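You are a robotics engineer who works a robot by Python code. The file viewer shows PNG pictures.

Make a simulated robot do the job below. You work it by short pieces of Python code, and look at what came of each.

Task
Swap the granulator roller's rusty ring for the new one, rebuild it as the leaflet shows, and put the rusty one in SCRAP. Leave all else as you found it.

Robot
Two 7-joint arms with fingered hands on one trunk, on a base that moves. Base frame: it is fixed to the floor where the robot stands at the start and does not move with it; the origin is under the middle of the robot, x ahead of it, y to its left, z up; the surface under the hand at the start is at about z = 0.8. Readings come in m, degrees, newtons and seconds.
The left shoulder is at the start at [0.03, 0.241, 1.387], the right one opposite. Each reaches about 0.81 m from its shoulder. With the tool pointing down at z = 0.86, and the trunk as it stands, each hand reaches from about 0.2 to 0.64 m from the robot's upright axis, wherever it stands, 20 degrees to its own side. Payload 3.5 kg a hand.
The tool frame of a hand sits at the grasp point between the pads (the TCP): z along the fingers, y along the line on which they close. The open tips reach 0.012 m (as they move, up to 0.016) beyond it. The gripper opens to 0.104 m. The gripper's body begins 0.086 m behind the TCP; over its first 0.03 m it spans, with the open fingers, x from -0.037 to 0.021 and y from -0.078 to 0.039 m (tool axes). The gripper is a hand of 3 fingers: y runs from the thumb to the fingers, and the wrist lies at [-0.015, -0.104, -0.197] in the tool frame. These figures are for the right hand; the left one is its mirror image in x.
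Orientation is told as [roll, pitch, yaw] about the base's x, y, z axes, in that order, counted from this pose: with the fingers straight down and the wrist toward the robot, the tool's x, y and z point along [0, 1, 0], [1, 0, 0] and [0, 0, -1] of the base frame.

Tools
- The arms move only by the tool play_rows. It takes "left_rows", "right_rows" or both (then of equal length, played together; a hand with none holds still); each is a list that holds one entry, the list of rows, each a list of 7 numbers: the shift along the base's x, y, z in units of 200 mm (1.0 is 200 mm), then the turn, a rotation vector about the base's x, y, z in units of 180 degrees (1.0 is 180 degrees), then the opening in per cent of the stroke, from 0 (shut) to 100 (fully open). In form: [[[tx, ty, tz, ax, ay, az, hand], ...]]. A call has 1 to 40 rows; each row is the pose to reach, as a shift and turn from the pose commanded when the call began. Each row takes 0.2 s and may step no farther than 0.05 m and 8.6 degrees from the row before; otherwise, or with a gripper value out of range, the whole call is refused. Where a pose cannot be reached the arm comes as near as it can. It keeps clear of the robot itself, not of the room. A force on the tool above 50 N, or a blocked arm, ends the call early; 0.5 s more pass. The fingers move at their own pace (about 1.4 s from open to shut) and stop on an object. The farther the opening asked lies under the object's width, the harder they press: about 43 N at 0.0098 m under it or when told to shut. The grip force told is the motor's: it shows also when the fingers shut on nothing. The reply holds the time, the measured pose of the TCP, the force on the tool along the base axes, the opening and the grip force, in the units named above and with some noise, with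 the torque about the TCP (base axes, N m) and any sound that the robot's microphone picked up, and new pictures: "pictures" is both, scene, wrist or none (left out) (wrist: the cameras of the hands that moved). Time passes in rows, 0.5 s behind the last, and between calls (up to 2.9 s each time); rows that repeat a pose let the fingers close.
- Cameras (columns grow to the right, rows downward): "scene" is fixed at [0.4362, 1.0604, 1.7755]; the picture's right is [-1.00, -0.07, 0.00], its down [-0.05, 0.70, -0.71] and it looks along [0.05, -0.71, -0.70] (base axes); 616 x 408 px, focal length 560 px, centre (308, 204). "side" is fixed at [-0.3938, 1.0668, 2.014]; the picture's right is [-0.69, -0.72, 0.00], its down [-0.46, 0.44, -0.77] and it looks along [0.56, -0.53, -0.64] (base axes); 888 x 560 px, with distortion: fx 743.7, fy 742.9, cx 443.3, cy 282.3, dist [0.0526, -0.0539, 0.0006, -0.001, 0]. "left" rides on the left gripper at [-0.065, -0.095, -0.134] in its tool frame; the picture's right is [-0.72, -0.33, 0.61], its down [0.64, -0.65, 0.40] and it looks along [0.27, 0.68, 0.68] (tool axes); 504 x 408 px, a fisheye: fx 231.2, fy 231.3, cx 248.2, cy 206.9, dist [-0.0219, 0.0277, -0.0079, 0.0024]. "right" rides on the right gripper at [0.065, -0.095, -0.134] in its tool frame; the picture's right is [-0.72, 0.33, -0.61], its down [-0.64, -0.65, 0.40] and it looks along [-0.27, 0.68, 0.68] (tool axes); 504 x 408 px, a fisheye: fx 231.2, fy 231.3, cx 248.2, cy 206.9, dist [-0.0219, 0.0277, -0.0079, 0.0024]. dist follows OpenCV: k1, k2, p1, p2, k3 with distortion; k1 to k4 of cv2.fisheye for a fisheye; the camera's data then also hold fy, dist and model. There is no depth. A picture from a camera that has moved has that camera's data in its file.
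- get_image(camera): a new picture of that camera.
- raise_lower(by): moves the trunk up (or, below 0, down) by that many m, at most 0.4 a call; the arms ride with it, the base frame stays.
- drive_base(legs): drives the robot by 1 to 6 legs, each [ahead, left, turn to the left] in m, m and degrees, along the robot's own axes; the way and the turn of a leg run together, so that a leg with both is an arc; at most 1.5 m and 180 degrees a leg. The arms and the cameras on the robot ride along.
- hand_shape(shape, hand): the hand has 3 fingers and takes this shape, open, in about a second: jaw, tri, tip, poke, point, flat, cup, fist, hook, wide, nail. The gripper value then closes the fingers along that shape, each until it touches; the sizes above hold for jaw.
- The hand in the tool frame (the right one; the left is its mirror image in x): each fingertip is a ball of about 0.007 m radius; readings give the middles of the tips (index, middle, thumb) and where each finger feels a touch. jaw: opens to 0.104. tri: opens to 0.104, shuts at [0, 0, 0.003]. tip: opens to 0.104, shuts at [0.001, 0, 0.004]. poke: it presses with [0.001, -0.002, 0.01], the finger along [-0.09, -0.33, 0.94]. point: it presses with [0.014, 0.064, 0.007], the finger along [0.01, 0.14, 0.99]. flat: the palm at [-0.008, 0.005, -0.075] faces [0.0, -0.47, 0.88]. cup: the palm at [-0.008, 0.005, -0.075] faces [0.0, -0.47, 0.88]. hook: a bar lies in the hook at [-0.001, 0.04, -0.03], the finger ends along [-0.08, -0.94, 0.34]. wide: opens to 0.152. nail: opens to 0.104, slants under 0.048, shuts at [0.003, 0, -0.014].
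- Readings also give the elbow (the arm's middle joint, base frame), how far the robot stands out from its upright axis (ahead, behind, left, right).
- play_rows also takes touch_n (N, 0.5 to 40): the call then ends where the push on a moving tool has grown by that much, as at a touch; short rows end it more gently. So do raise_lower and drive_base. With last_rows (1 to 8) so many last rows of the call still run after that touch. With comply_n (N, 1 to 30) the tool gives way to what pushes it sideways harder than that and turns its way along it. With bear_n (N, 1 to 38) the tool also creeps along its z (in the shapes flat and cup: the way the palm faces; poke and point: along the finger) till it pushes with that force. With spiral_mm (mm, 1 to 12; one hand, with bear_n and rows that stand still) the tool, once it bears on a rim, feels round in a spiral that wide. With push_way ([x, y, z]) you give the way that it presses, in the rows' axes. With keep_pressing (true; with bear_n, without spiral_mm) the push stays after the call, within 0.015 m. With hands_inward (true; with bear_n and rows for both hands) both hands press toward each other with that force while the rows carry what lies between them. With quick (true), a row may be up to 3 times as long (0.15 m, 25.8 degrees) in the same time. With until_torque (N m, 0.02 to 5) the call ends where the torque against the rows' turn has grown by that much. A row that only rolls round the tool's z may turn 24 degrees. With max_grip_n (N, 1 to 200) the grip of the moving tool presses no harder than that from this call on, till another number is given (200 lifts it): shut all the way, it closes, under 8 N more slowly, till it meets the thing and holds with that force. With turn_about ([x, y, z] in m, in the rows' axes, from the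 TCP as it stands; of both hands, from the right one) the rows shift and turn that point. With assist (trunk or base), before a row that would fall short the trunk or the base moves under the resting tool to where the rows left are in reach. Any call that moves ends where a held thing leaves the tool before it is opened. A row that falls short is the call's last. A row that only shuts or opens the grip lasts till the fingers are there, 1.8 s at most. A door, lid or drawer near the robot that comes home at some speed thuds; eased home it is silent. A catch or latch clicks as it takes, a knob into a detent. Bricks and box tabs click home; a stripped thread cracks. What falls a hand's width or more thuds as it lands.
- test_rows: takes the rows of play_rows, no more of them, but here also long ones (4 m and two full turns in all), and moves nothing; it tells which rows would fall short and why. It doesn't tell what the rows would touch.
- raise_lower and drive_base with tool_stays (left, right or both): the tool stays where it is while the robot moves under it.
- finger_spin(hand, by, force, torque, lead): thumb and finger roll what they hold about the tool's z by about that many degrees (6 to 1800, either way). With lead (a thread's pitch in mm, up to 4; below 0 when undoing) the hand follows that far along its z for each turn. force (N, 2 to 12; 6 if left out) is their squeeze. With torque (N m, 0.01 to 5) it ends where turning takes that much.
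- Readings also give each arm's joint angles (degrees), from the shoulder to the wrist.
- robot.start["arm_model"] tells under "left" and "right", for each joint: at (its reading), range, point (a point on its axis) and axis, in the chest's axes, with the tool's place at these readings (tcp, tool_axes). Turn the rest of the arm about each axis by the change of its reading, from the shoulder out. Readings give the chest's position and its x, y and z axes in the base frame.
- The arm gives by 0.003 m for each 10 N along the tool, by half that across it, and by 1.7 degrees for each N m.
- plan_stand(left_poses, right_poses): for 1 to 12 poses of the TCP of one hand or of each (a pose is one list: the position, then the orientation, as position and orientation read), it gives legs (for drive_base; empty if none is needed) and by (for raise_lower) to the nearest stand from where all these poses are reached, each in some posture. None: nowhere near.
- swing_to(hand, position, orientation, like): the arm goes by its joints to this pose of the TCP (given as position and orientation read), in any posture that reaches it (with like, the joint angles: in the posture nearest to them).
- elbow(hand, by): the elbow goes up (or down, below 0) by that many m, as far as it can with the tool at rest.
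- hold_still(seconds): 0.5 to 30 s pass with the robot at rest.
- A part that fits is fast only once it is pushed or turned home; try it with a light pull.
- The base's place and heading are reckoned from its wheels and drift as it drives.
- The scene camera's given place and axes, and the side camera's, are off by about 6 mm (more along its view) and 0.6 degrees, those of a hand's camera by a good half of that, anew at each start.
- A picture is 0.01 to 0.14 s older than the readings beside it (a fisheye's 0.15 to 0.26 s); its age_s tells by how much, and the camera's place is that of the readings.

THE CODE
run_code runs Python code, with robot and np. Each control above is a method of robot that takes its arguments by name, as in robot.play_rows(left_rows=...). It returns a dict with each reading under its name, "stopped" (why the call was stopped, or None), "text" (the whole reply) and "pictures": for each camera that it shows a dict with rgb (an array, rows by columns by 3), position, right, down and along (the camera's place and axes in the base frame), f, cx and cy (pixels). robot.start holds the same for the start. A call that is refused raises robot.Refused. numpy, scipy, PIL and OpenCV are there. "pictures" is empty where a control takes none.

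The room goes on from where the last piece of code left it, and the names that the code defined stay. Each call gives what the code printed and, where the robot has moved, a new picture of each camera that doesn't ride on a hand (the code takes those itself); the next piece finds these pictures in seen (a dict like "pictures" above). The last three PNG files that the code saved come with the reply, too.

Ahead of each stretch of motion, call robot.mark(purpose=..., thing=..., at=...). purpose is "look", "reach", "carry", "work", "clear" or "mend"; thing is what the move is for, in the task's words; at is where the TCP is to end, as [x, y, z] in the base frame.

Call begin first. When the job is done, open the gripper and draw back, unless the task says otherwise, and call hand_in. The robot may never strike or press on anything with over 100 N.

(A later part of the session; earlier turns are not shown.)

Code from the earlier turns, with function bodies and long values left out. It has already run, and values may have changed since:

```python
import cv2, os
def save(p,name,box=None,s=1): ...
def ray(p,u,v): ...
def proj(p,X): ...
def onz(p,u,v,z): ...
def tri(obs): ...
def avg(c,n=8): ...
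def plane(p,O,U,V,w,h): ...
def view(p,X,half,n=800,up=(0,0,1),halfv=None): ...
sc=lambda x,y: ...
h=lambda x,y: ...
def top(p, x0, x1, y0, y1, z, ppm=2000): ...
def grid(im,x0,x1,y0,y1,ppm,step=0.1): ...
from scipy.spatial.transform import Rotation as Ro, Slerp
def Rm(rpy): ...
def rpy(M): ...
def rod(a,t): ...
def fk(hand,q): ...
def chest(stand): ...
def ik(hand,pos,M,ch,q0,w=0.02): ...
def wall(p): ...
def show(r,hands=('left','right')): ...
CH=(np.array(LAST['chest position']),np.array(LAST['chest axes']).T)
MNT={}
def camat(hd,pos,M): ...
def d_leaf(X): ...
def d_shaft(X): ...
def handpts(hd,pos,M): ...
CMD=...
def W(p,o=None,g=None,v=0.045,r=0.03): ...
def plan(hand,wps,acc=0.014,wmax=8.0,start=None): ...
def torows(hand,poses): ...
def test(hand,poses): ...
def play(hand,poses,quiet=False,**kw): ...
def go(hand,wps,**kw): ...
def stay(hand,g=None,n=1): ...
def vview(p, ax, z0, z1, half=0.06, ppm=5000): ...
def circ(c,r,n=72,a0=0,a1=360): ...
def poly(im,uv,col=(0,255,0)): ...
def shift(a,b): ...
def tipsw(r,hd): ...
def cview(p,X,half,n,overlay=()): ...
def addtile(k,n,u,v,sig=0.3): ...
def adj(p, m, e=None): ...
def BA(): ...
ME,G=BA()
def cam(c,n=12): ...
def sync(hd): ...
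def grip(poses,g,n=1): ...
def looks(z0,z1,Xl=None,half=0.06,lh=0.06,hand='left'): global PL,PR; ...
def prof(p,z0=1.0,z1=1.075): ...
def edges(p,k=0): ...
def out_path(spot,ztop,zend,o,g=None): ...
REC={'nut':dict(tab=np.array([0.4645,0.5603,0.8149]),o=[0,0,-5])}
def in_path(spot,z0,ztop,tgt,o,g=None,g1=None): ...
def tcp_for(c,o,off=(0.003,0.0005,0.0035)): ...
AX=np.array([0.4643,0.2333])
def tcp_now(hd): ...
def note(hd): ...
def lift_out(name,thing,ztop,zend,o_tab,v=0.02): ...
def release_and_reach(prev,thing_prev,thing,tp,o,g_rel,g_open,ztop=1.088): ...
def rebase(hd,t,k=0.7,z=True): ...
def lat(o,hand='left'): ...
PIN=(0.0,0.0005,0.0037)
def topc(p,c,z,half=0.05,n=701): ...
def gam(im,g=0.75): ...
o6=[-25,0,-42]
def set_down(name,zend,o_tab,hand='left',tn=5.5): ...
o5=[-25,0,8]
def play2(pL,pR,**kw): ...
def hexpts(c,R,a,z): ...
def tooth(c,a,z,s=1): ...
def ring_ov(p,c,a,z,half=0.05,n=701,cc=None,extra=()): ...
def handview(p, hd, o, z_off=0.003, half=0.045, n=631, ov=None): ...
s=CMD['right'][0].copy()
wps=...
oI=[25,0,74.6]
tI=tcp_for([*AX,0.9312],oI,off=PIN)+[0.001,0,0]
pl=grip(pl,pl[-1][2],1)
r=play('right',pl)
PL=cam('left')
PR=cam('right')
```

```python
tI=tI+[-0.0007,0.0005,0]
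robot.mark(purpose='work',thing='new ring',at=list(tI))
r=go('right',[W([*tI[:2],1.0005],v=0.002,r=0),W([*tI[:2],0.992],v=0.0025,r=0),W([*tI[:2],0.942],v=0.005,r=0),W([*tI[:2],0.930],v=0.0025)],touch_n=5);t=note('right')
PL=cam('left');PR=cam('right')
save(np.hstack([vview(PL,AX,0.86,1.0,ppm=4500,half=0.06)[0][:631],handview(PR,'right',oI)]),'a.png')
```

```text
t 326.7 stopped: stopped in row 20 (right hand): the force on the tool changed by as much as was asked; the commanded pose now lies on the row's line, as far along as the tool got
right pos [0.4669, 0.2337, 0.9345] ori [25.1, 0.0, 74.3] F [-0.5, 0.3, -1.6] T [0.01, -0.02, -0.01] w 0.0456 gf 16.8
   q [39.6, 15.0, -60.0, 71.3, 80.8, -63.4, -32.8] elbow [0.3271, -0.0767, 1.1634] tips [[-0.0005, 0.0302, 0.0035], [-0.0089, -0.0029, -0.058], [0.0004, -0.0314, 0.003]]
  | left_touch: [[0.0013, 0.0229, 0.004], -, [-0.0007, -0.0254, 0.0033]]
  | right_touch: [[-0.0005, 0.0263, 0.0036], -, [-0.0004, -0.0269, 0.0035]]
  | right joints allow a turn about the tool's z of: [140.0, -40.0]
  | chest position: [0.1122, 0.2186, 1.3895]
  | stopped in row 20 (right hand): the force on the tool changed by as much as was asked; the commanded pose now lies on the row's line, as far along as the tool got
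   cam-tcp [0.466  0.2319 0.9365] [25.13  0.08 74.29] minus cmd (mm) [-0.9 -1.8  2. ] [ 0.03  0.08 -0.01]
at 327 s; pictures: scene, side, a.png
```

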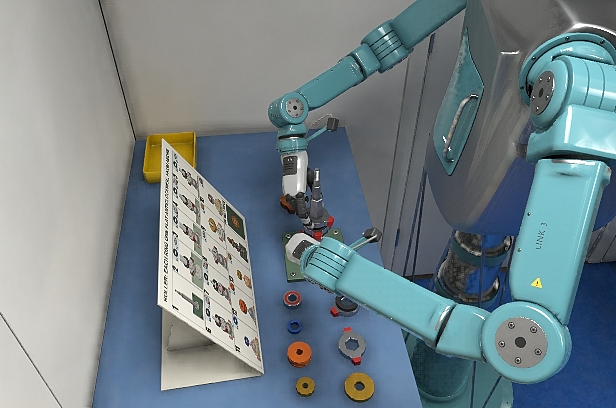

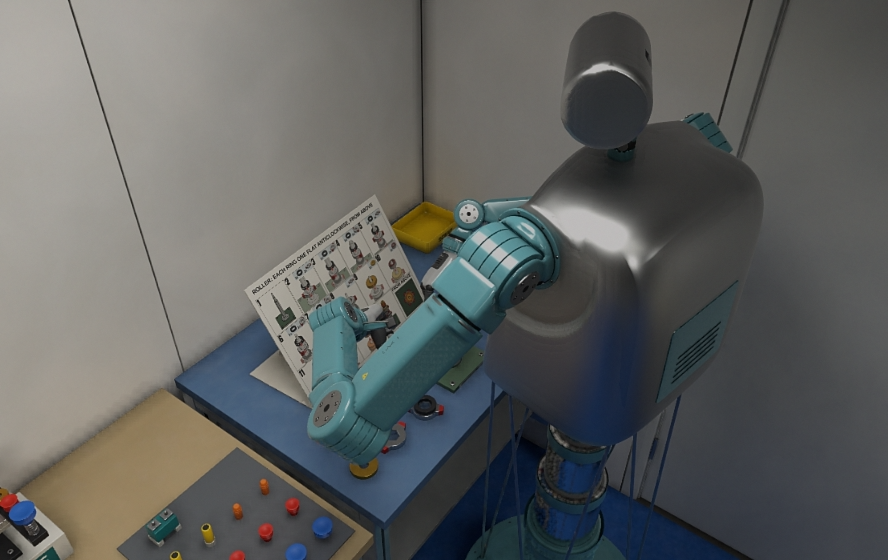

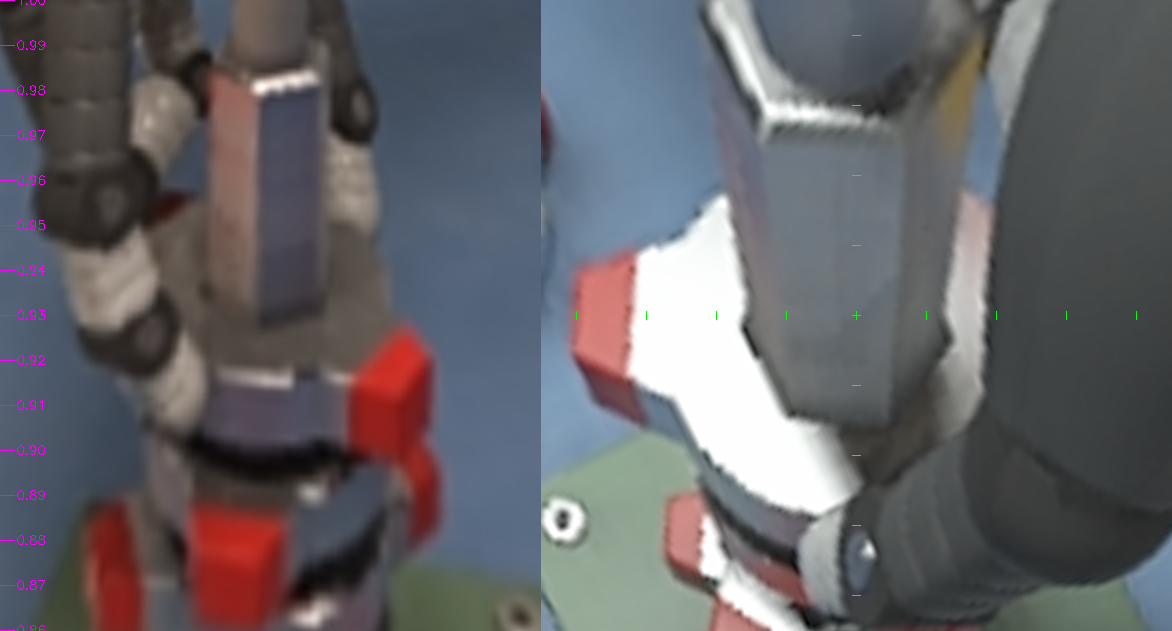

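```python
CMD['right'][0]=np.array([tI[0],tI[1],0.935]);CMD['right'][1]=Rm(oI)
s=CMD['right'][0].copy();PARK=np.array([0.55,0.04,0.96]);oP=[10,-10,75]
robot.mark(purpose='clear',thing='new ring',at=list(PARK))
play('right',stay('right',70,1),quiet=True)
tq5=REC['s5']['sh']+[0.0018,0,0]
robot.mark(purpose='carry',thing='spacer for the new ring',at=list(tq5))
pR=plan('right',[W(s+0.062*lat(oI,'right')+[0,0,0.012],v=0.025,r=0.03),W(PARK,oP)],acc=0.012)
pL=stay('left',None,1)+plan('left',[W([0.46,0.31,1.089],r=0.04),W([*tq5[:2],1.089],o5,v=0.025,r=0.004),W([*tq5[:2],1.084],v=0.003)],acc=0.012);pL=grip(pL,pL[-1][2],1)
print(len(pL),len(pR));test('right',pR);test('left',pL)
r=play2(pL,pR);t=note('left');note('right');print('wall',wall(r['right_elbow']))
PL=cam('left');PR=cam('right')
save(np.hstack([vview(PR,AX,0.86,1.12,ppm=3500)[0][:901],handview(PL,'left',o5,z_off=-0.002,n=901)]),'a.png')
```

```text
17 10
10 rows: every row is in reach
right fingertips at the last pose, as now bent (base frame): [[0.561, 0.082, 0.964], [0.563, 0.024, 1.004], [0.538, -0.001, 0.95]]
17 rows: every row is in reach
left fingertips at the last pose, as now bent (base frame): [[0.492, 0.238, 1.079], [0.458, 0.267, 1.133], [0.435, 0.23, 1.08]]
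t 331.9 stopped: None
left pos [0.4644, 0.2345, 1.0833] ori [-25.0, -0.1, 8.0] F [-0.4, 0.3, -0.7] T [-0.03, -0.02, -0.03] w 0.0401 gf 12.7
   q [18.3, 17.6, -49.0, 131.8, 1.3, -91.3, 72.3] elbow [0.2347, 0.5274, 1.1115] tips [[-0.0004, 0.0265, 0.0036], [0.0095, -0.0017, -0.0599], [0.0001, -0.0294, 0.0033]]
right pos [0.5497, 0.0409, 0.9625] ori [10.2, -9.8, 74.7] F [-0.4, -0.6, 0.0] T [0.01, -0.02, 0.0] w 0.0729 gf 0.0
   q [37.3, 35.0, -44.5, 70.5, 95.5, -66.4, -65.1] elbow [0.2964, -0.1778, 1.1907] tips [[-0.0002, 0.0432, 0.0048], [-0.0093, -0.0041, -0.0471], [0.0002, -0.0441, 0.0027]]
  | left_touch: [[0.0, 0.0228, 0.0041], -, [0.0003, -0.0254, 0.003]]
  | left joints allow a turn about the tool's z of: [80.0, -30.0]
  | right joints allow a turn about the tool's z of: [230.0, -50.0]
  | chest position: [0.1122, 0.2186, 1.3894]
   cam-tcp [0.4647 0.2345 1.0843] [-25.23  -0.14   7.99] minus cmd (mm) [-0.7 -0.2  0.3] [-0.23 -0.14 -0.01]
   cam-tcp [0.5495 0.0408 0.9615] [10.33 -9.64 74.64] minus cmd (mm) [-0.5  0.8  1.5] [ 0.33  0.36 -0.36]
wall 0.1474132744
at 332 s; pictures: scene, side, a.png
```

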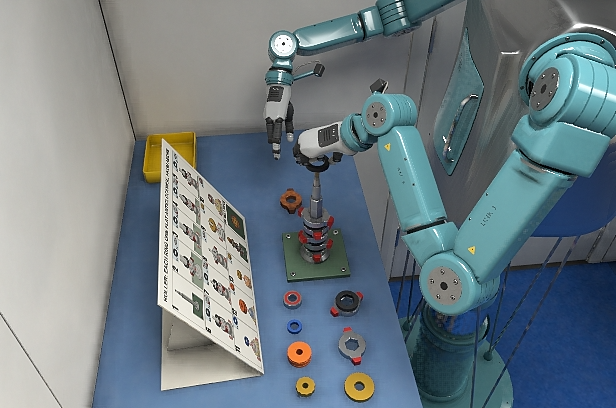

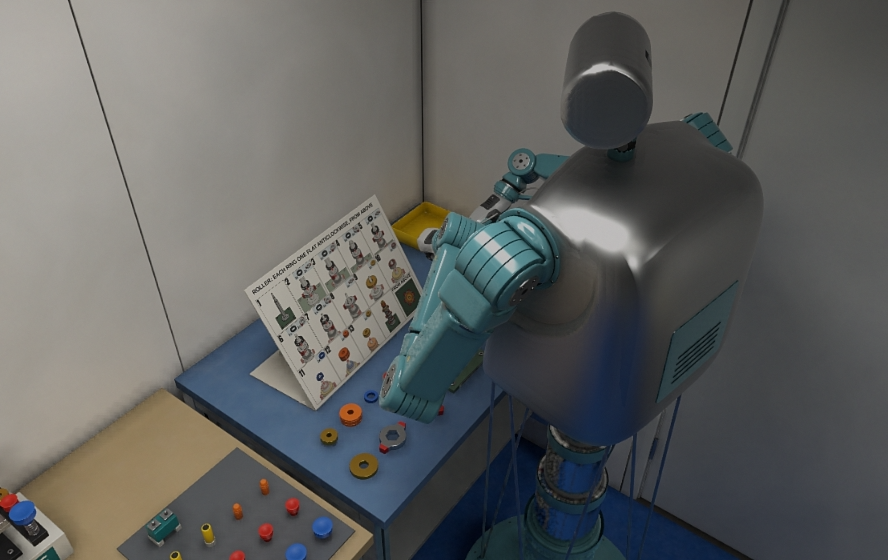

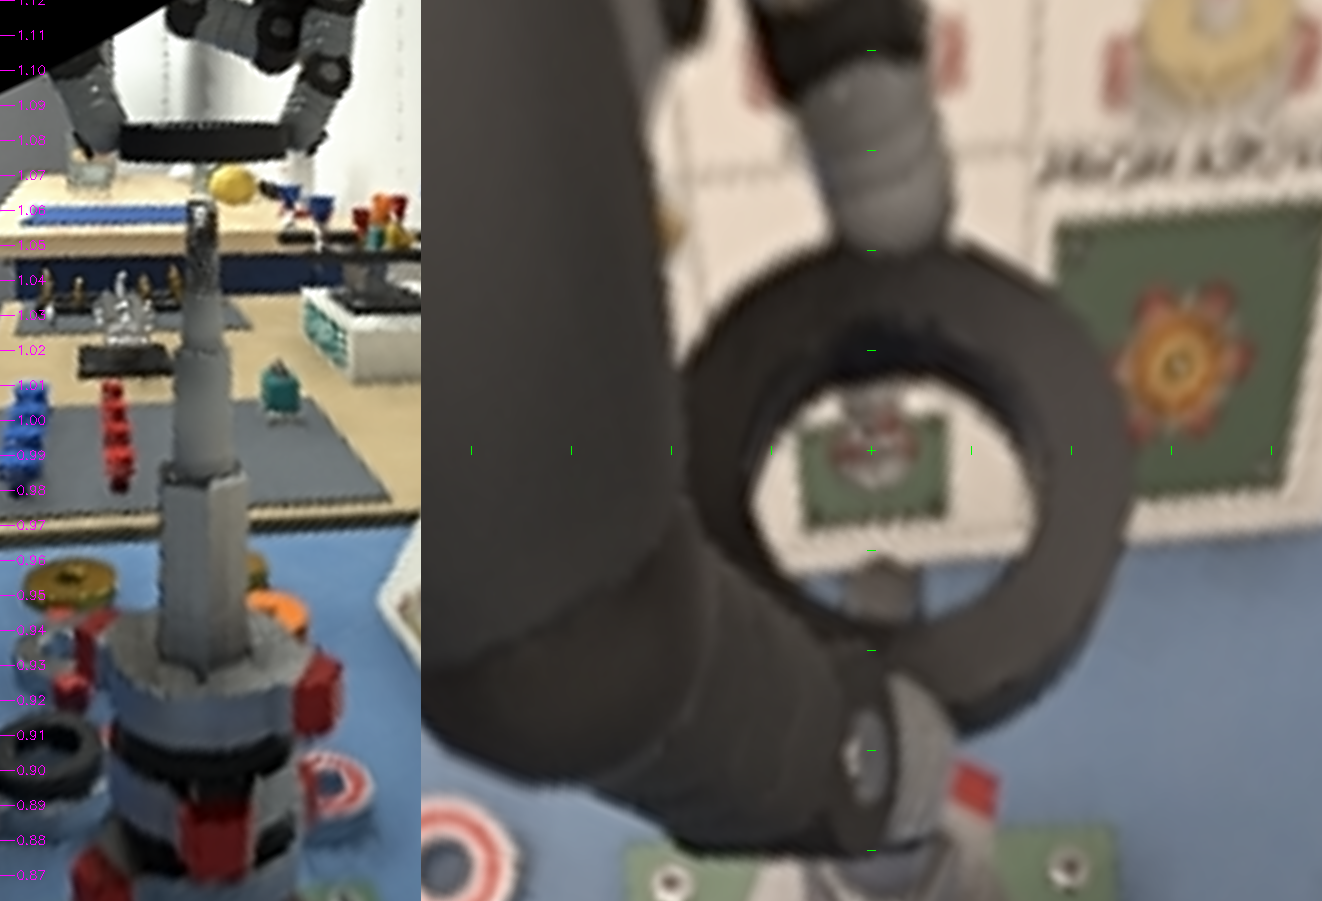

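```python
tq5=tq5+[-0.0012,0.0011,0]
robot.mark(purpose='work',thing='spacer for the new ring',at=list(tq5))
r=go('left',[W([*tq5[:2],1.003],v=0.02)],quiet=True);note('left');print(r['stopped'],r['left_wrist_force'])
r=go('left',[W([*tq5[:2],0.992],v=0.003,r=0),W([*tq5[:2],0.955],v=0.005,r=0),W([*tq5[:2],0.943],v=0.0025)],touch_n=3.5);t=note('left')
looks(0.90,1.02)
```

```text
cam-tcp [0.4631 0.236  1.0028] [-25.15  -0.11   7.88] minus cmd (mm) [-1.1  0.2 -0.2] [-0.15 -0.11 -0.12]
None [-0.2, 0.6, -1.0]
t 337.4 stopped: stopped in row 17 (left hand): the force on the tool changed by as much as was asked; the commanded pose now lies on the row's line, as far along as the tool got
left pos [0.4648, 0.2354, 0.9465] ori [-25.0, -0.1, 8.0] F [0.4, 0.7, 0.9] T [-0.02, 0.0, -0.01] w 0.0399 gf 12.6
   q [8.4, 20.9, -52.3, 112.2, -7.9, -63.4, 76.8] elbow [0.1841, 0.5441, 1.1019] tips [[-0.0003, 0.0262, 0.0038], [0.0095, -0.0017, -0.0599], [0.0001, -0.0294, 0.0033]]
  | left_touch: [[0.0001, 0.0218, 0.004], -, [-0.0017, -0.0249, 0.003]]
  | left joints allow a turn about the tool's z of: [350.0, -50.0]
  | chest position: [0.1121, 0.2187, 1.3895]
  | stopped in row 17 (left hand): the force on the tool changed by as much as was asked; the commanded pose now lies on the row's line, as far along as the tool got
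   cam-tcp [0.4661 0.2367 0.9491] [-25.25  -0.13   7.99] minus cmd (mm) [1.3 1.3 2.6] [-0.25 -0.03 -0.01]
at 337 s; pictures: scene, side, a.png
```

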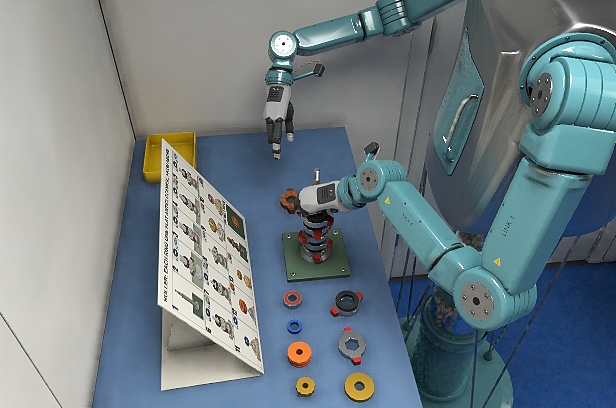

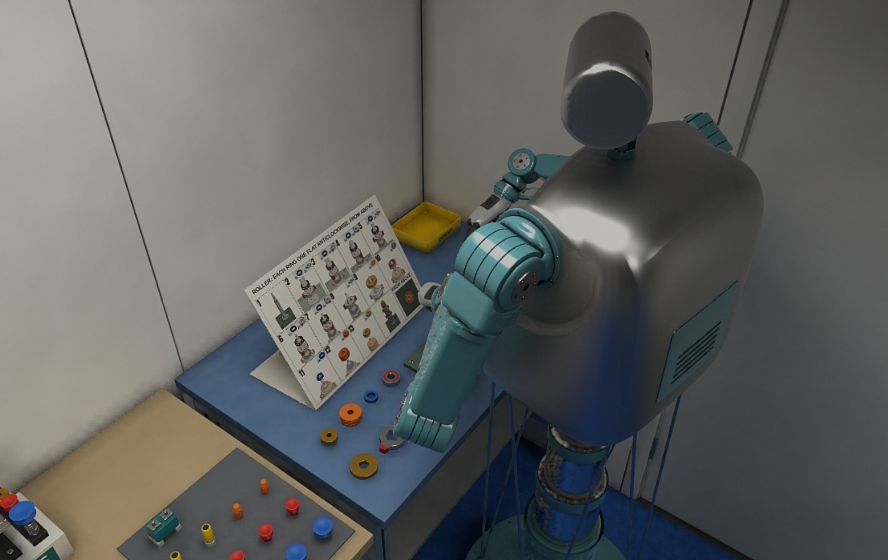

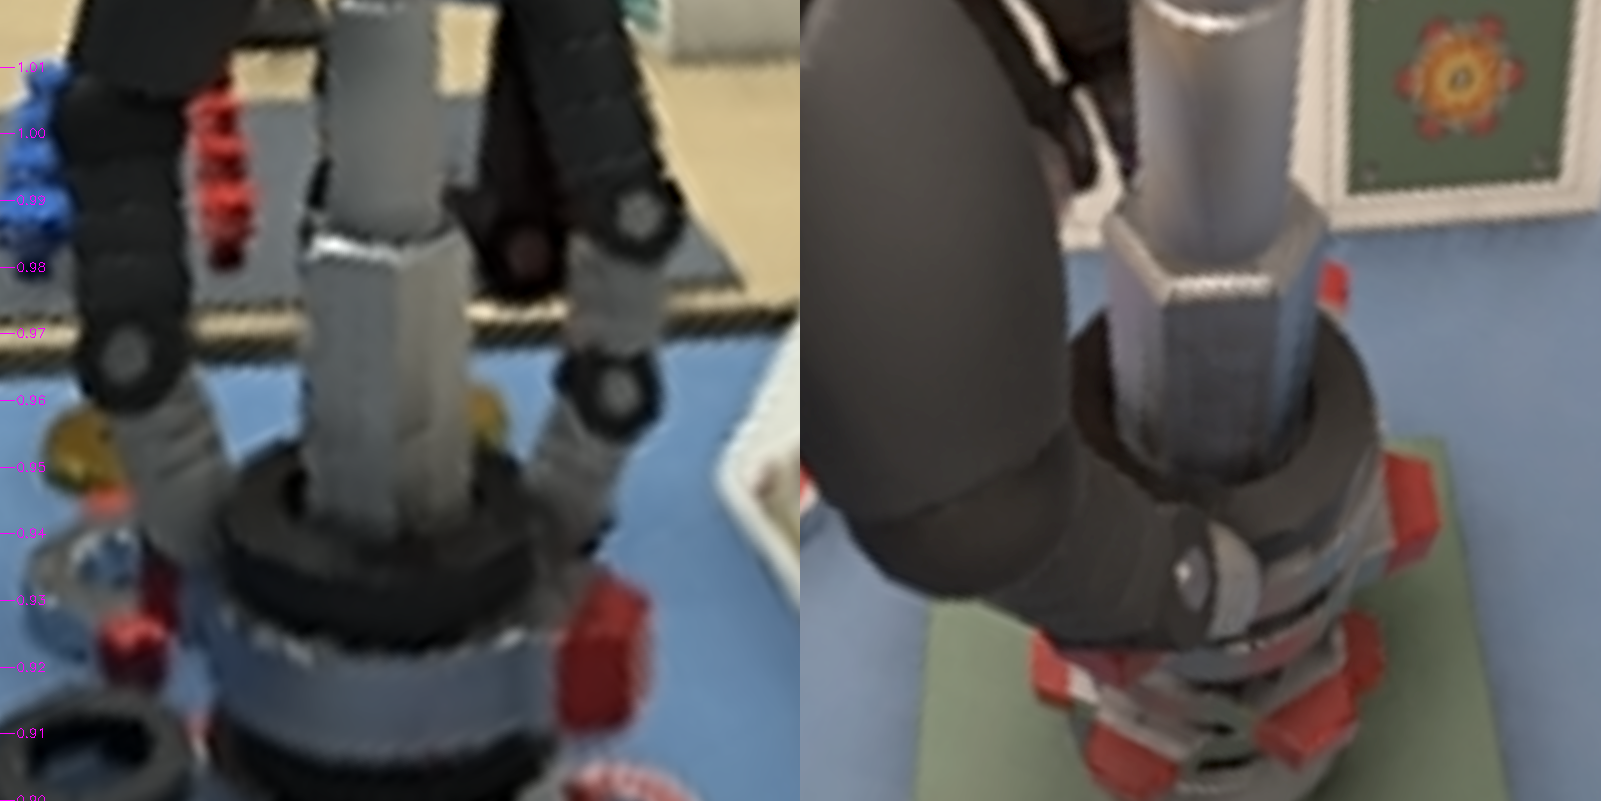

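```python
def rawpose(p,hd):
    Rc=np.array([p['right'],p['down'],p['along']]).T;m=ME[hd];Rn=Rc@Ro.from_rotvec(m[3:]).as_matrix().T;pos=p['position']-Rn@m[:3]
    M=Rn@MNT[hd][1].T;return pos-M@MNT[hd][0],M
def hv_raw(p,hd,z_off,half=0.045,n=451):
    t,M=rawpose(p,hd);yw=np.radians(rpy(Ro.from_matrix(M).as_matrix())[2])
    f=np.array([np.cos(yw),np.sin(yw),0]);l=np.array([-f[1],f[0],0]);c=t+[0,0,z_off]
    return plane(p,c+half*f+half*l,-2*half*l,-2*half*f,n,n).astype(np.float32),f,l
def match(ref,new,hd,z_off,box=(-0.022,0.024,-0.042,0.012)):
    # box: forward min,max, left min,max of the patch; gives the part's shift in the hand (forward, left) and in base axes
    a,_,_=hv_raw(ref,hd,z_off);b,f,l=hv_raw(new,hd,z_off);k=225;s=5000
    b=cv2.copyMakeBorder(b,40,40,40,40,cv2.BORDER_REPLICATE)
    v0,v1=int(k-box[1]*s),int(k-box[0]*s);u0,u1=int(k-box[3]*s),int(k-box[2]*s)
    res=cv2.matchTemplate(b[v0:v1+80,u0:u1+80],a[v0:v1,u0:u1],cv2.TM_CCOEFF_NORMED);_,mx,_,(u,v)=cv2.minMaxLoc(res)
    df,dl=-(v-40)/s,-(u-40)/s;print('   match %.2f: part is %.1f mm ahead, %.1f mm left'%(mx,df*1e3,dl*1e3));return df*f+dl*l
CMD['left'][0]=np.array([0.465,0.236,0.9473]);CMD['left'][1]=Rm(o5)
s=CMD['left'][0].copy();tg=REC['r6']['tab_meas']-[0,0,0.0003]
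robot.mark(purpose='clear',thing='spacer on the new ring',at=list(s+0.065*lat(o5)+[0,0,0.012]))
play('left',stay('left',62,1),quiet=True)
robot.mark(purpose='reach',thing='ring 6 with its spacer',at=list(tg))
pl=plan('left',[W(s+0.07*lat(o5)+[0,0,0.012],g=68,v=0.03,r=0.03),W(tg+[0,0,0.055],o6,r=0.03),W(tg+[0,0,0.004],v=0.018,r=0),W(tg,v=0.002)]);pl=grip(pl,68,1)
r=play('left',pl);t=note('left')
PL=cam('left');d=match(REC['r6']['rel_pic'],PL,'left',0.012)
save(np.hstack([handview(REC['r6']['tab_pic'],'left',o6,0.012),handview(REC['r6']['rel_pic'],'left',o6,0.012),handview(PL,'left',o6,0.012)]),'a.png')
```

```text
t 342.4 stopped: None
left pos [0.3918, 0.3688, 0.8126] ori [-25.0, 0.1, -41.7] F [-0.1, 0.7, -0.5] T [-0.02, 0.04, 0.01] w 0.0728 gf 0.0
   q [56.9, 38.9, -129.8, 82.2, 69.3, 12.6, 23.7] elbow [0.324, 0.6289, 1.232] tips [[0.0011, 0.042, 0.0052], [0.0093, -0.0037, -0.0476], [0.0004, -0.0427, 0.0032]]
  | left joints allow a turn about the tool's z of: [80.0, 0.0]
  | chest position: [0.1111, 0.2191, 1.3901]
   cam-tcp [0.3921 0.3683 0.8136] [-24.85   0.08 -41.95] minus cmd (mm) [-0.4  1.5  1. ] [0.15 0.08 0.05]
   match 1.00: part is 1.0 mm ahead, -0.4 mm left
at 342 s; pictures: scene, side, a.png
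```

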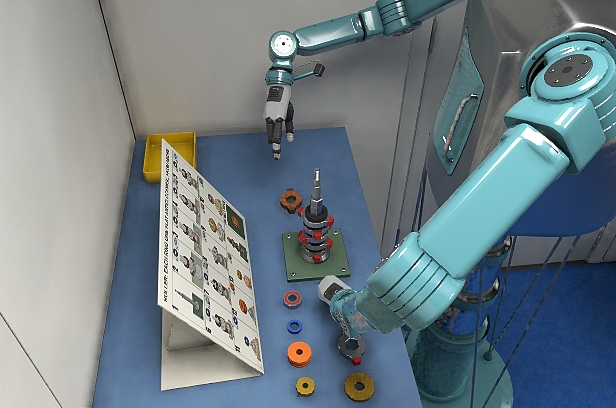

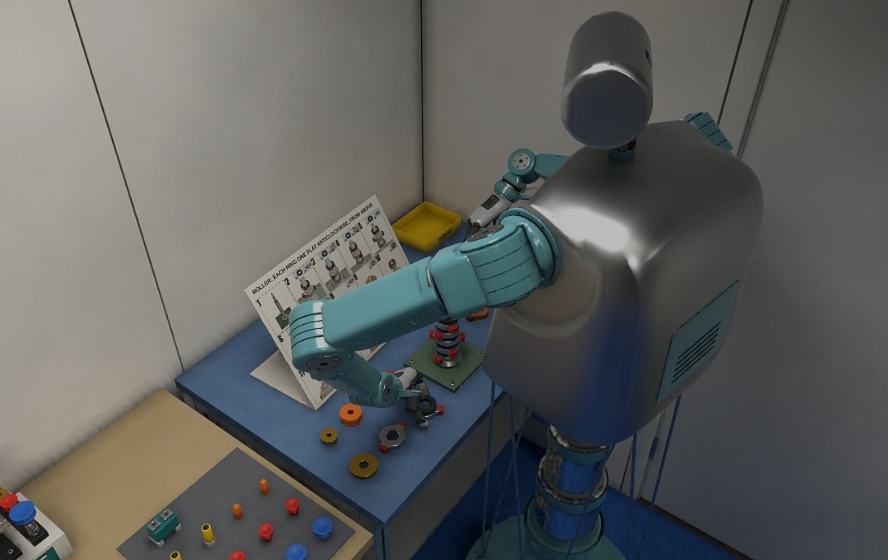

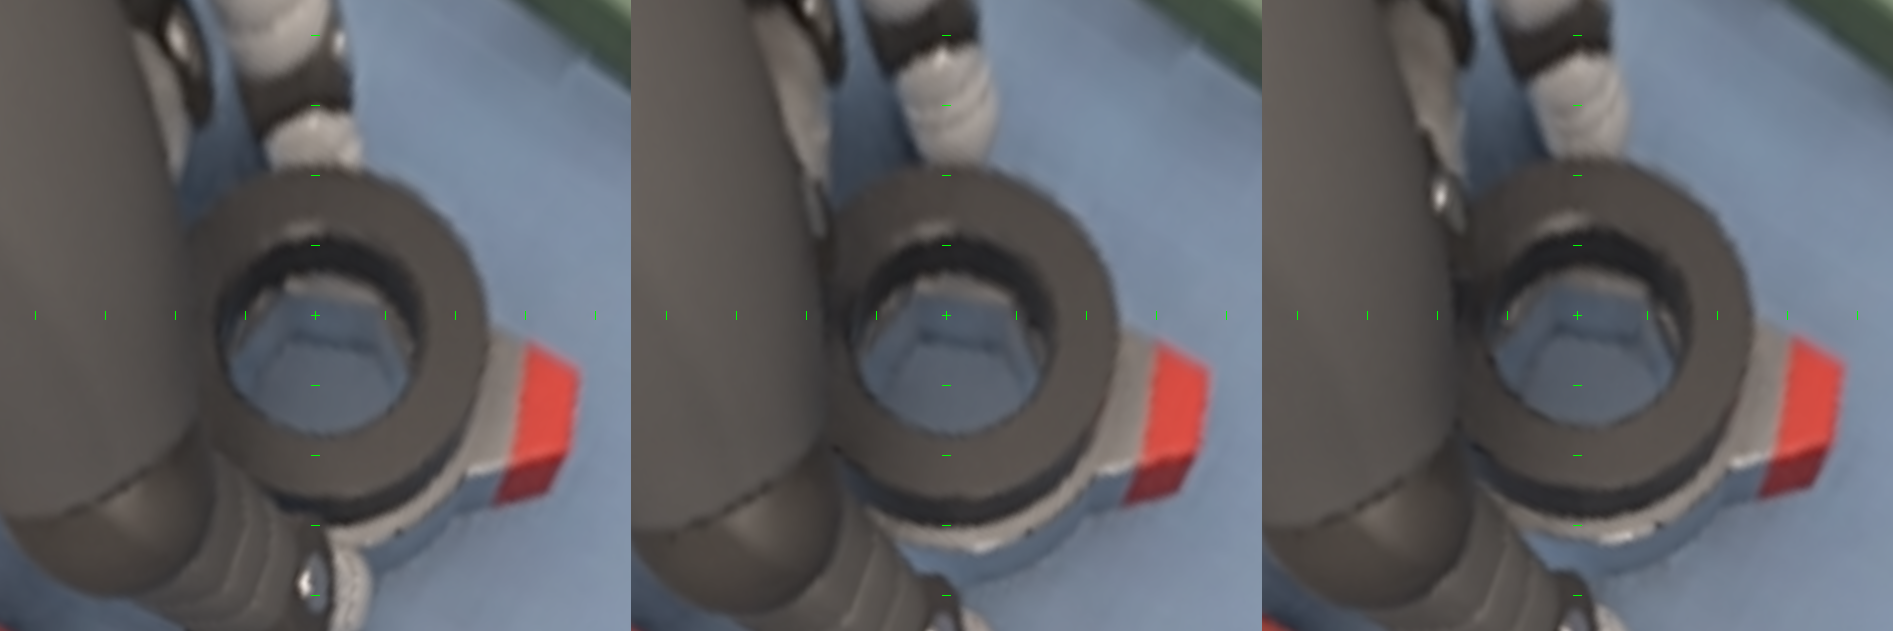

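```python
tg2=tg+d
pl=grip(plan('left',[W(tg2,o6,64,v=0.003)]),34,3)
r=play('left',pl,max_grip_n=17);t=note('left')
PL=cam('left');d6=match(REC['r6']['top_pic'],PL,'left',0.012)
def back_path(tgt,o,ztop=1.09,zh=1.084,v0=0.02):
    s=CMD['left'][0].copy();d=(s[:2]-AX)/np.linalg.norm(s[:2]-AX)
    return [W(s+[0,0,0.045],v=v0,r=0.03),W([*(AX+0.078*d),ztop+0.002],o,r=0.04),W([*tgt[:2],ztop],o,v=0.025,r=0.004),W([*tgt[:2],zh],v=0.003)]
t6=REC['r6']['sh']+[0.0005,-0.0004,0]
pl=plan('left',back_path(t6,o6),acc=0.01);test('left',pl)
q=np.array(r['left_joint angles'])
for p_,M_,g_ in pl:
    q,e,er,mg,el=ik('left',p_,M_,CH,q,w=0.001);print(p_.round(3),q.round())
```

```text
t 344.5 stopped: None
left pos [0.3919, 0.3668, 0.814] ori [-24.9, 0.1, -41.7] F [-1.3, -0.3, 0.6] T [-0.01, 0.04, 0.0] w 0.0463 gf 17.1
   q [56.9, 38.7, -129.7, 82.1, 69.4, 12.4, 23.7] elbow [0.3289, 0.6301, 1.2309] tips [[0.0001, 0.0305, 0.0043], [0.0092, -0.003, -0.0572], [0.0008, -0.0323, 0.0031]]
  | left_mean force: [-0.83, -0.27, -0.08]
  | left_touch: [[-0.0003, 0.0261, 0.0037], -, [0.0001, -0.0282, 0.0033]]
  | right_mean force: [0.28, 0.2, -0.38]
  | left joints allow a turn about the tool's z of: [80.0, 0.0]
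  | chest position: [0.111, 0.2191, 1.3901]
   cam-tcp [0.3927 0.3675 0.8142] [-24.81   0.08 -41.8 ] minus cmd (mm) [-0.3  1.6  1.6] [0.19 0.08 0.2 ]
   match 0.84: part is -0.4 mm ahead, 0.8 mm left
16 rows: every row is in reach
left fingertips at the last pose, as now bent (base frame): [[0.485, 0.213, 1.08], [0.483, 0.26, 1.132], [0.44, 0.255, 1.081]]
[0.393 0.366 0.817] [  56.   41. -126.   84.   62.   10.   29.]
[0.393 0.366 0.831] [  55.   44. -122.   87.   57.    6.   32.]
[0.393 0.365 0.851] [  55.   47. -118.   92.   48.    2.   39.]
[0.395 0.362 0.872] [  57.   50. -116.   97.   59.   -2.   28.]
[0.399 0.354 0.901] [  55.   53. -109.  103.   61.   -9.   24.]
[0.405 0.344 0.939] [  55.   56. -102.  110.   60.  -17.   27.]
[0.411 0.332 0.981] [ 53.  58. -93. 116.  61. -25.  28.]
[0.417 0.321 1.022] [ 53.  58. -86. 122.  63. -33.  30.]
[0.423 0.311 1.059] [ 52.  57. -78. 125.  65. -41.  32.]
[0.431 0.296 1.082] [ 53.  54. -74. 126.  66. -46.  34.]
[0.442 0.277 1.091] [ 53.  50. -72. 124.  65. -50.  36.]
[0.453 0.256 1.091] [ 54.  45. -72. 121.  64. -51.  37.]
[0.462 0.241 1.09 ] [ 54.  41. -71. 118.  63. -53.  37.]
[0.465 0.235 1.089] [ 54.  40. -70. 117.  63. -53.  37.]
[0.465 0.234 1.086] [ 52.  39. -69. 116.  62. -54.  36.]
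[0.465 0.234 1.084] [ 51.  39. -68. 116.  62. -55.  35.]
at 345 s; pictures: scene, side
```

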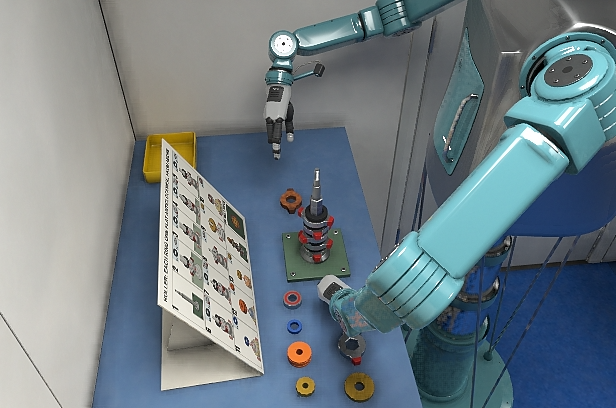

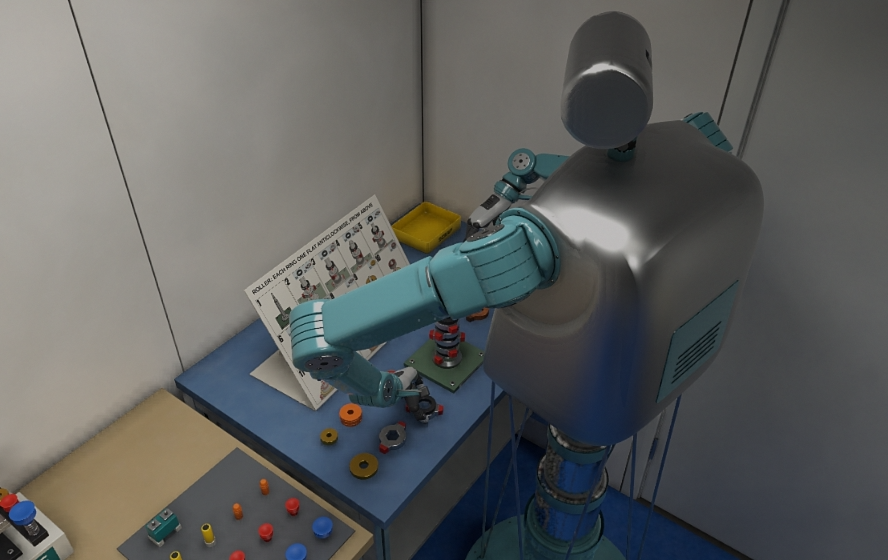

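```python
CMD['left'][0]=CMD['left'][0]+[-0.0005,0.0011,0.0008]
robot.mark(purpose='carry',thing='ring 6 with its spacer',at=list(t6))
pl=plan('left',back_path(t6,o6,v0=0.016),acc=0.009);pl=grip(pl,pl[-1][2],1)
r=play('left',pl);t=note('left')
PL=cam('left');PR=cam('right');d6=match(REC['r6']['top_pic'],PL,'left',0.012)
save(np.hstack([vview(PR,AX,0.98,1.12,ppm=4500)[0][:631],handview(PL,'left',o6,0.012),handview(REC['r6']['top_pic'],'left',o6,0.012)]),'a.png')
```

```text
t 348.2 stopped: None
left pos [0.4643, 0.2316, 1.0822] ori [-24.9, 0.1, -41.7] F [-0.1, 0.8, -3.7] T [0.01, 0.0, 0.03] w 0.0458 gf 16.9
   q [66.9, 41.3, -87.4, 116.6, 62.4, -42.7, 44.6] elbow [0.3562, 0.6341, 1.2857] tips [[0.0005, 0.0295, 0.0036], [0.0093, -0.0024, -0.0589], [0.0008, -0.0323, 0.0031]]
  | left_touch: [[0.0014, 0.0263, 0.0038], -, [-0.0004, -0.0279, 0.0031]]
  | left joints allow a turn about the tool's z of: [10.0, -140.0]
  | chest position: [0.1118, 0.2174, 1.3891]
   cam-tcp [0.4637 0.2321 1.0846] [-24.97   0.19 -41.94] minus cmd (mm) [-1.8 -2.3  0.6] [0.03 0.19 0.06]
   match 0.94: part is -0.8 mm ahead, 1.2 mm left
at 348 s; pictures: scene, side, a.png
```

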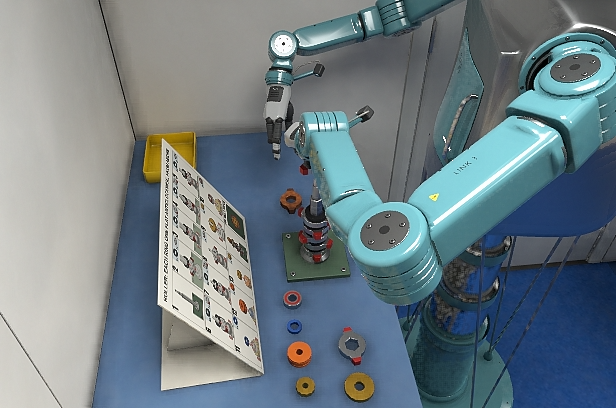

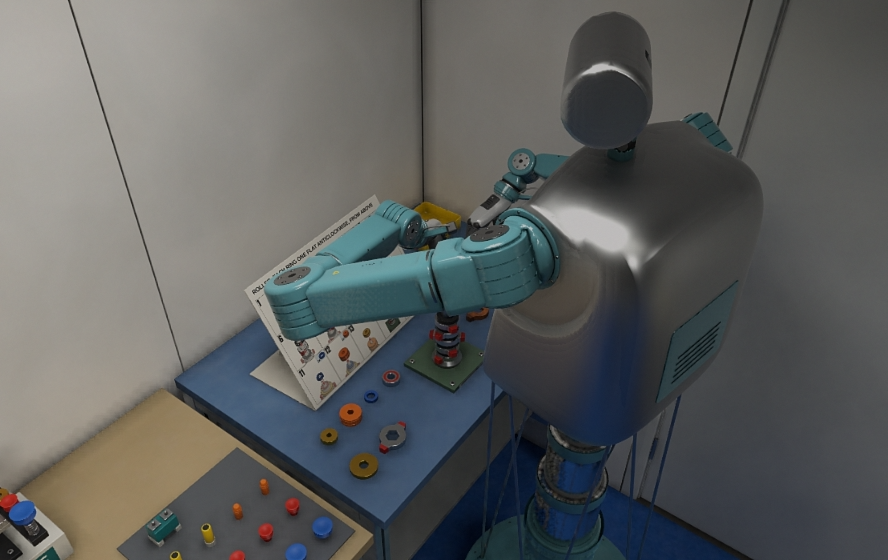

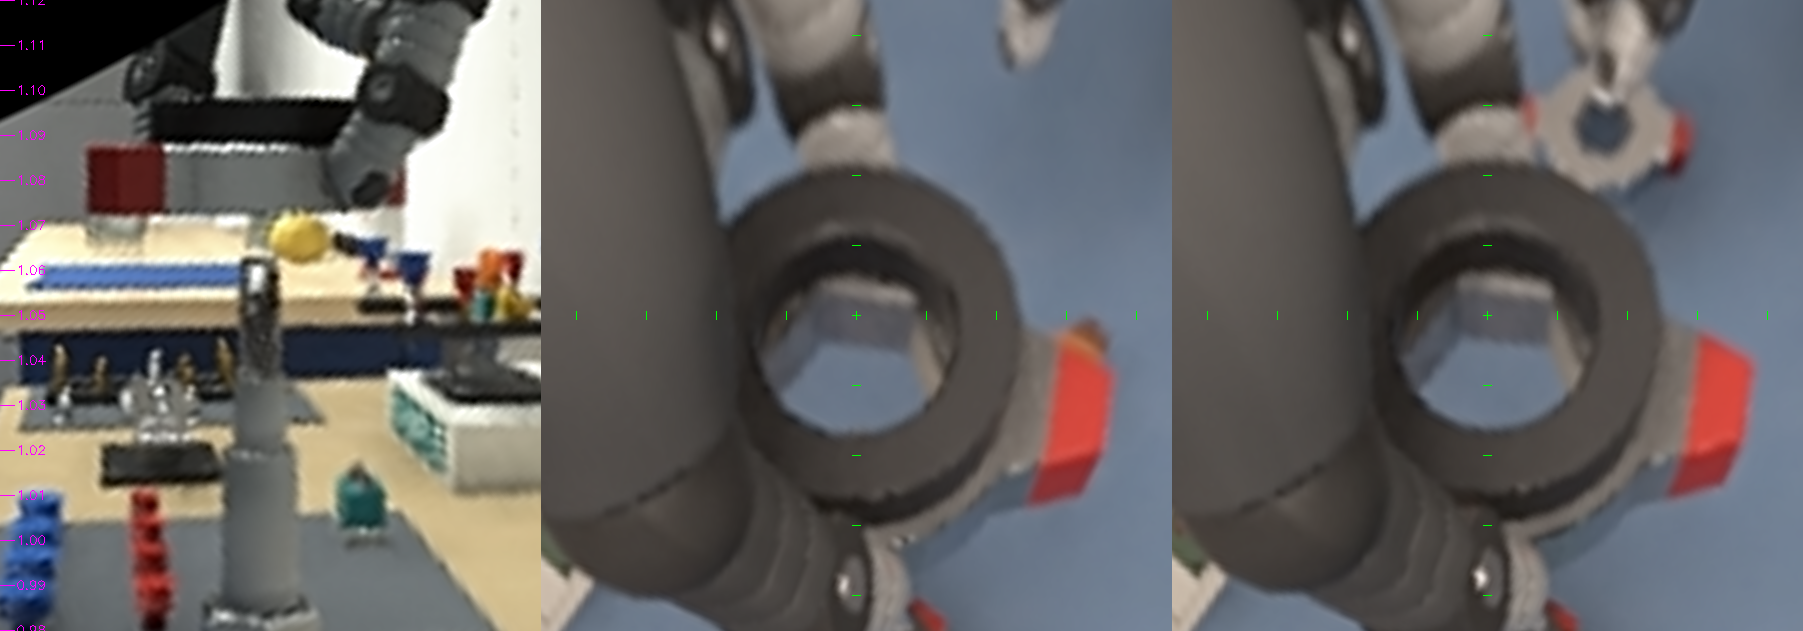

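```python
t6=t6+[0.0007,0.0008,0]
robot.mark(purpose='work',thing='ring 6 with its spacer',at=list(t6))
pl=plan('left',[W([*t6[:2],1.007],v=0.02,r=0),W([*t6[:2],1.003],v=0.002)]);pl=grip(pl,pl[-1][2],1)
r=play('left',pl);t=note('left')
PL=cam('left');PR=cam('right')
save(np.hstack([vview(PR,AX,0.95,1.04,ppm=7000,half=0.05)[0][:631],handview(PL,'left',o6,0.012),handview(REC['r6']['sh_pic'],'left',o6,0.012)]),'a.png')
```

```text
t 350.1 stopped: None
left pos [0.4665, 0.2334, 1.0026] ori [-24.9, 0.1, -41.7] F [0.1, -0.2, -4.1] T [0.0, 0.0, 0.0] w 0.0458 gf 17.1
   q [59.0, 38.3, -91.5, 106.4, 57.3, -33.7, 39.7] elbow [0.3488, 0.6235, 1.2504] tips [[0.0005, 0.0295, 0.0036], [0.0093, -0.0024, -0.0589], [0.0008, -0.0323, 0.0031]]
  | left_touch: [[0.0008, 0.026, 0.0038], -, [-0.0002, -0.0267, 0.0026]]
  | left joints allow a turn about the tool's z of: [10.0, -160.0]
  | chest position: [0.1127, 0.218, 1.389]
   cam-tcp [0.4664 0.2337 1.003 ] [-24.96   0.11 -41.81] minus cmd (mm) [ 0.2 -1.5 -0. ] [0.04 0.11 0.19]
at 350 s; pictures: scene, side, a.png
```

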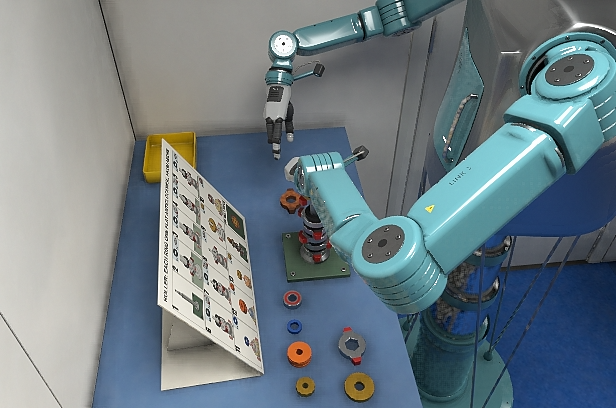

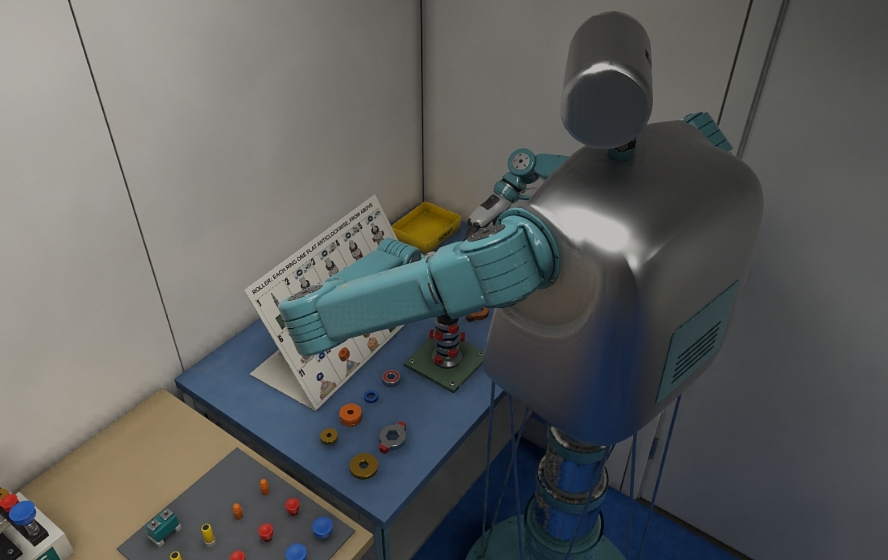

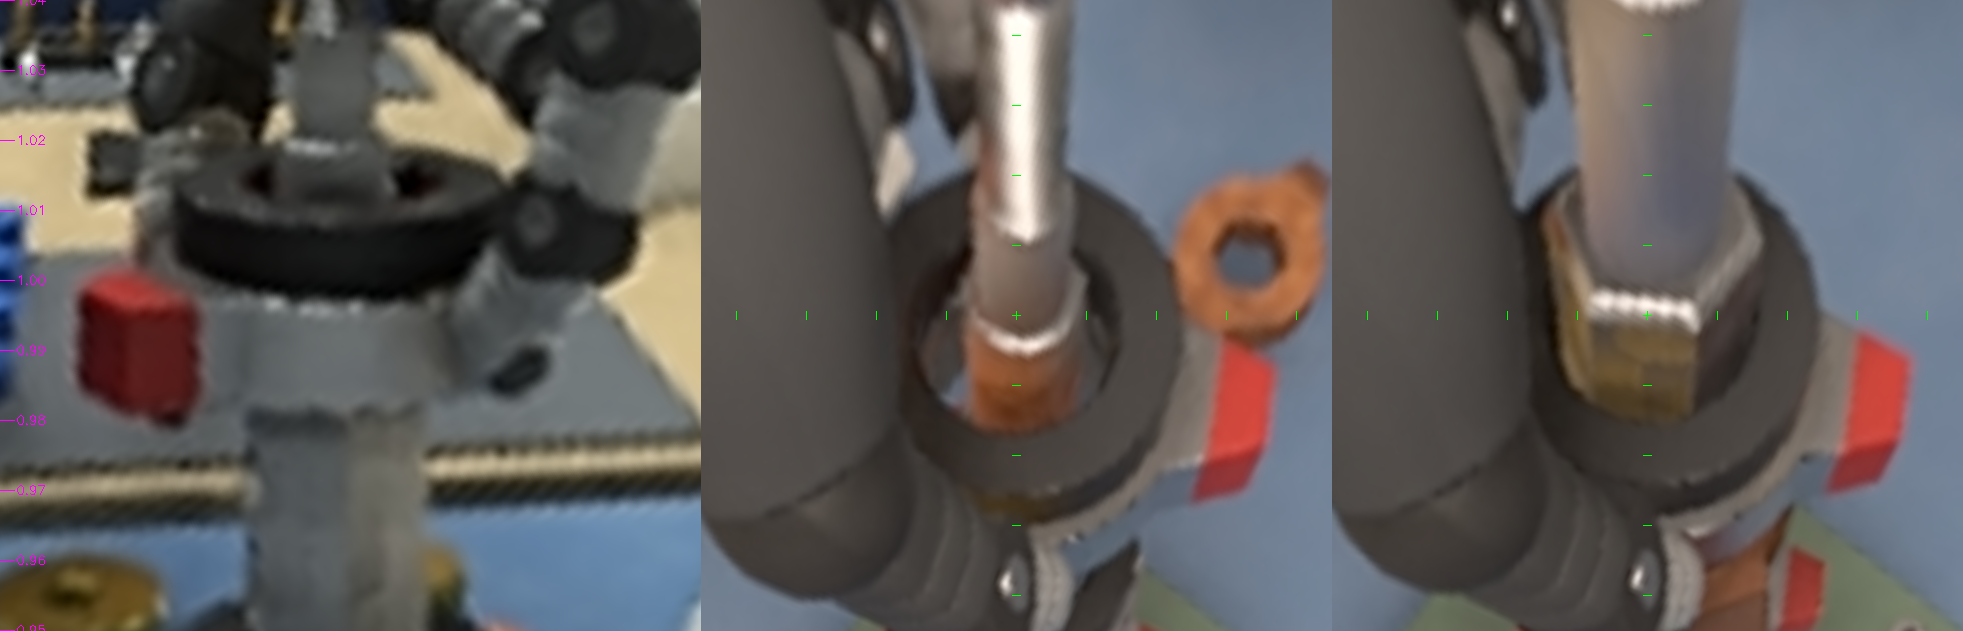

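```python
t6=t6+[-0.0011,-0.0006,0]
r=go('left',[W([*t6[:2],1.0015],v=0.002,r=0),W([*t6[:2],0.993],v=0.0025,r=0),W([*t6[:2],0.966],v=0.005,r=0),W([*t6[:2],0.954],v=0.0025)],touch_n=6);t=note('left')
PL=cam('left');PR=cam('right')
save(np.hstack([vview(PR,AX,0.89,1.03,ppm=4500,half=0.06)[0][:631],handview(PL,'left',o6,0.012),handview(REC['r6']['sh_pic'],'left',o6,0.012)]),'a.png')
```

```text
t 353.6 stopped: stopped in row 15 (left hand): the force on the tool changed by as much as was asked; the commanded pose now lies on the row's line, as far along as the tool got
left pos [0.464, 0.2328, 0.9596] ori [-24.9, 0.1, -41.7] F [-0.8, -1.1, -0.8] T [0.02, 0.04, 0.02] w 0.0456 gf 17.1
   q [55.0, 35.9, -92.9, 99.8, 56.3, -28.9, 36.2] elbow [0.3429, 0.6115, 1.2323] tips [[0.0002, 0.0303, 0.0041], [0.0093, -0.0024, -0.0589], [0.0008, -0.0323, 0.0031]]
  | left_touch: [[-0.0001, 0.0262, 0.0042], -, [-0.0001, -0.027, 0.003]]
  | left joints allow a turn about the tool's z of: [0.0, -190.0]
  | chest position: [0.1125, 0.218, 1.389]
  | stopped in row 15 (left hand): the force on the tool changed by as much as was asked; the commanded pose now lies on the row's line, as far along as the tool got
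   cam-tcp [0.4646 0.232  0.9602] [-24.89   0.   -41.9 ] minus cmd (mm) [ 0.6 -0.8  0.6] [ 0.01 -0.1  -0.2 ]
at 354 s; pictures: scene, side, a.png
```

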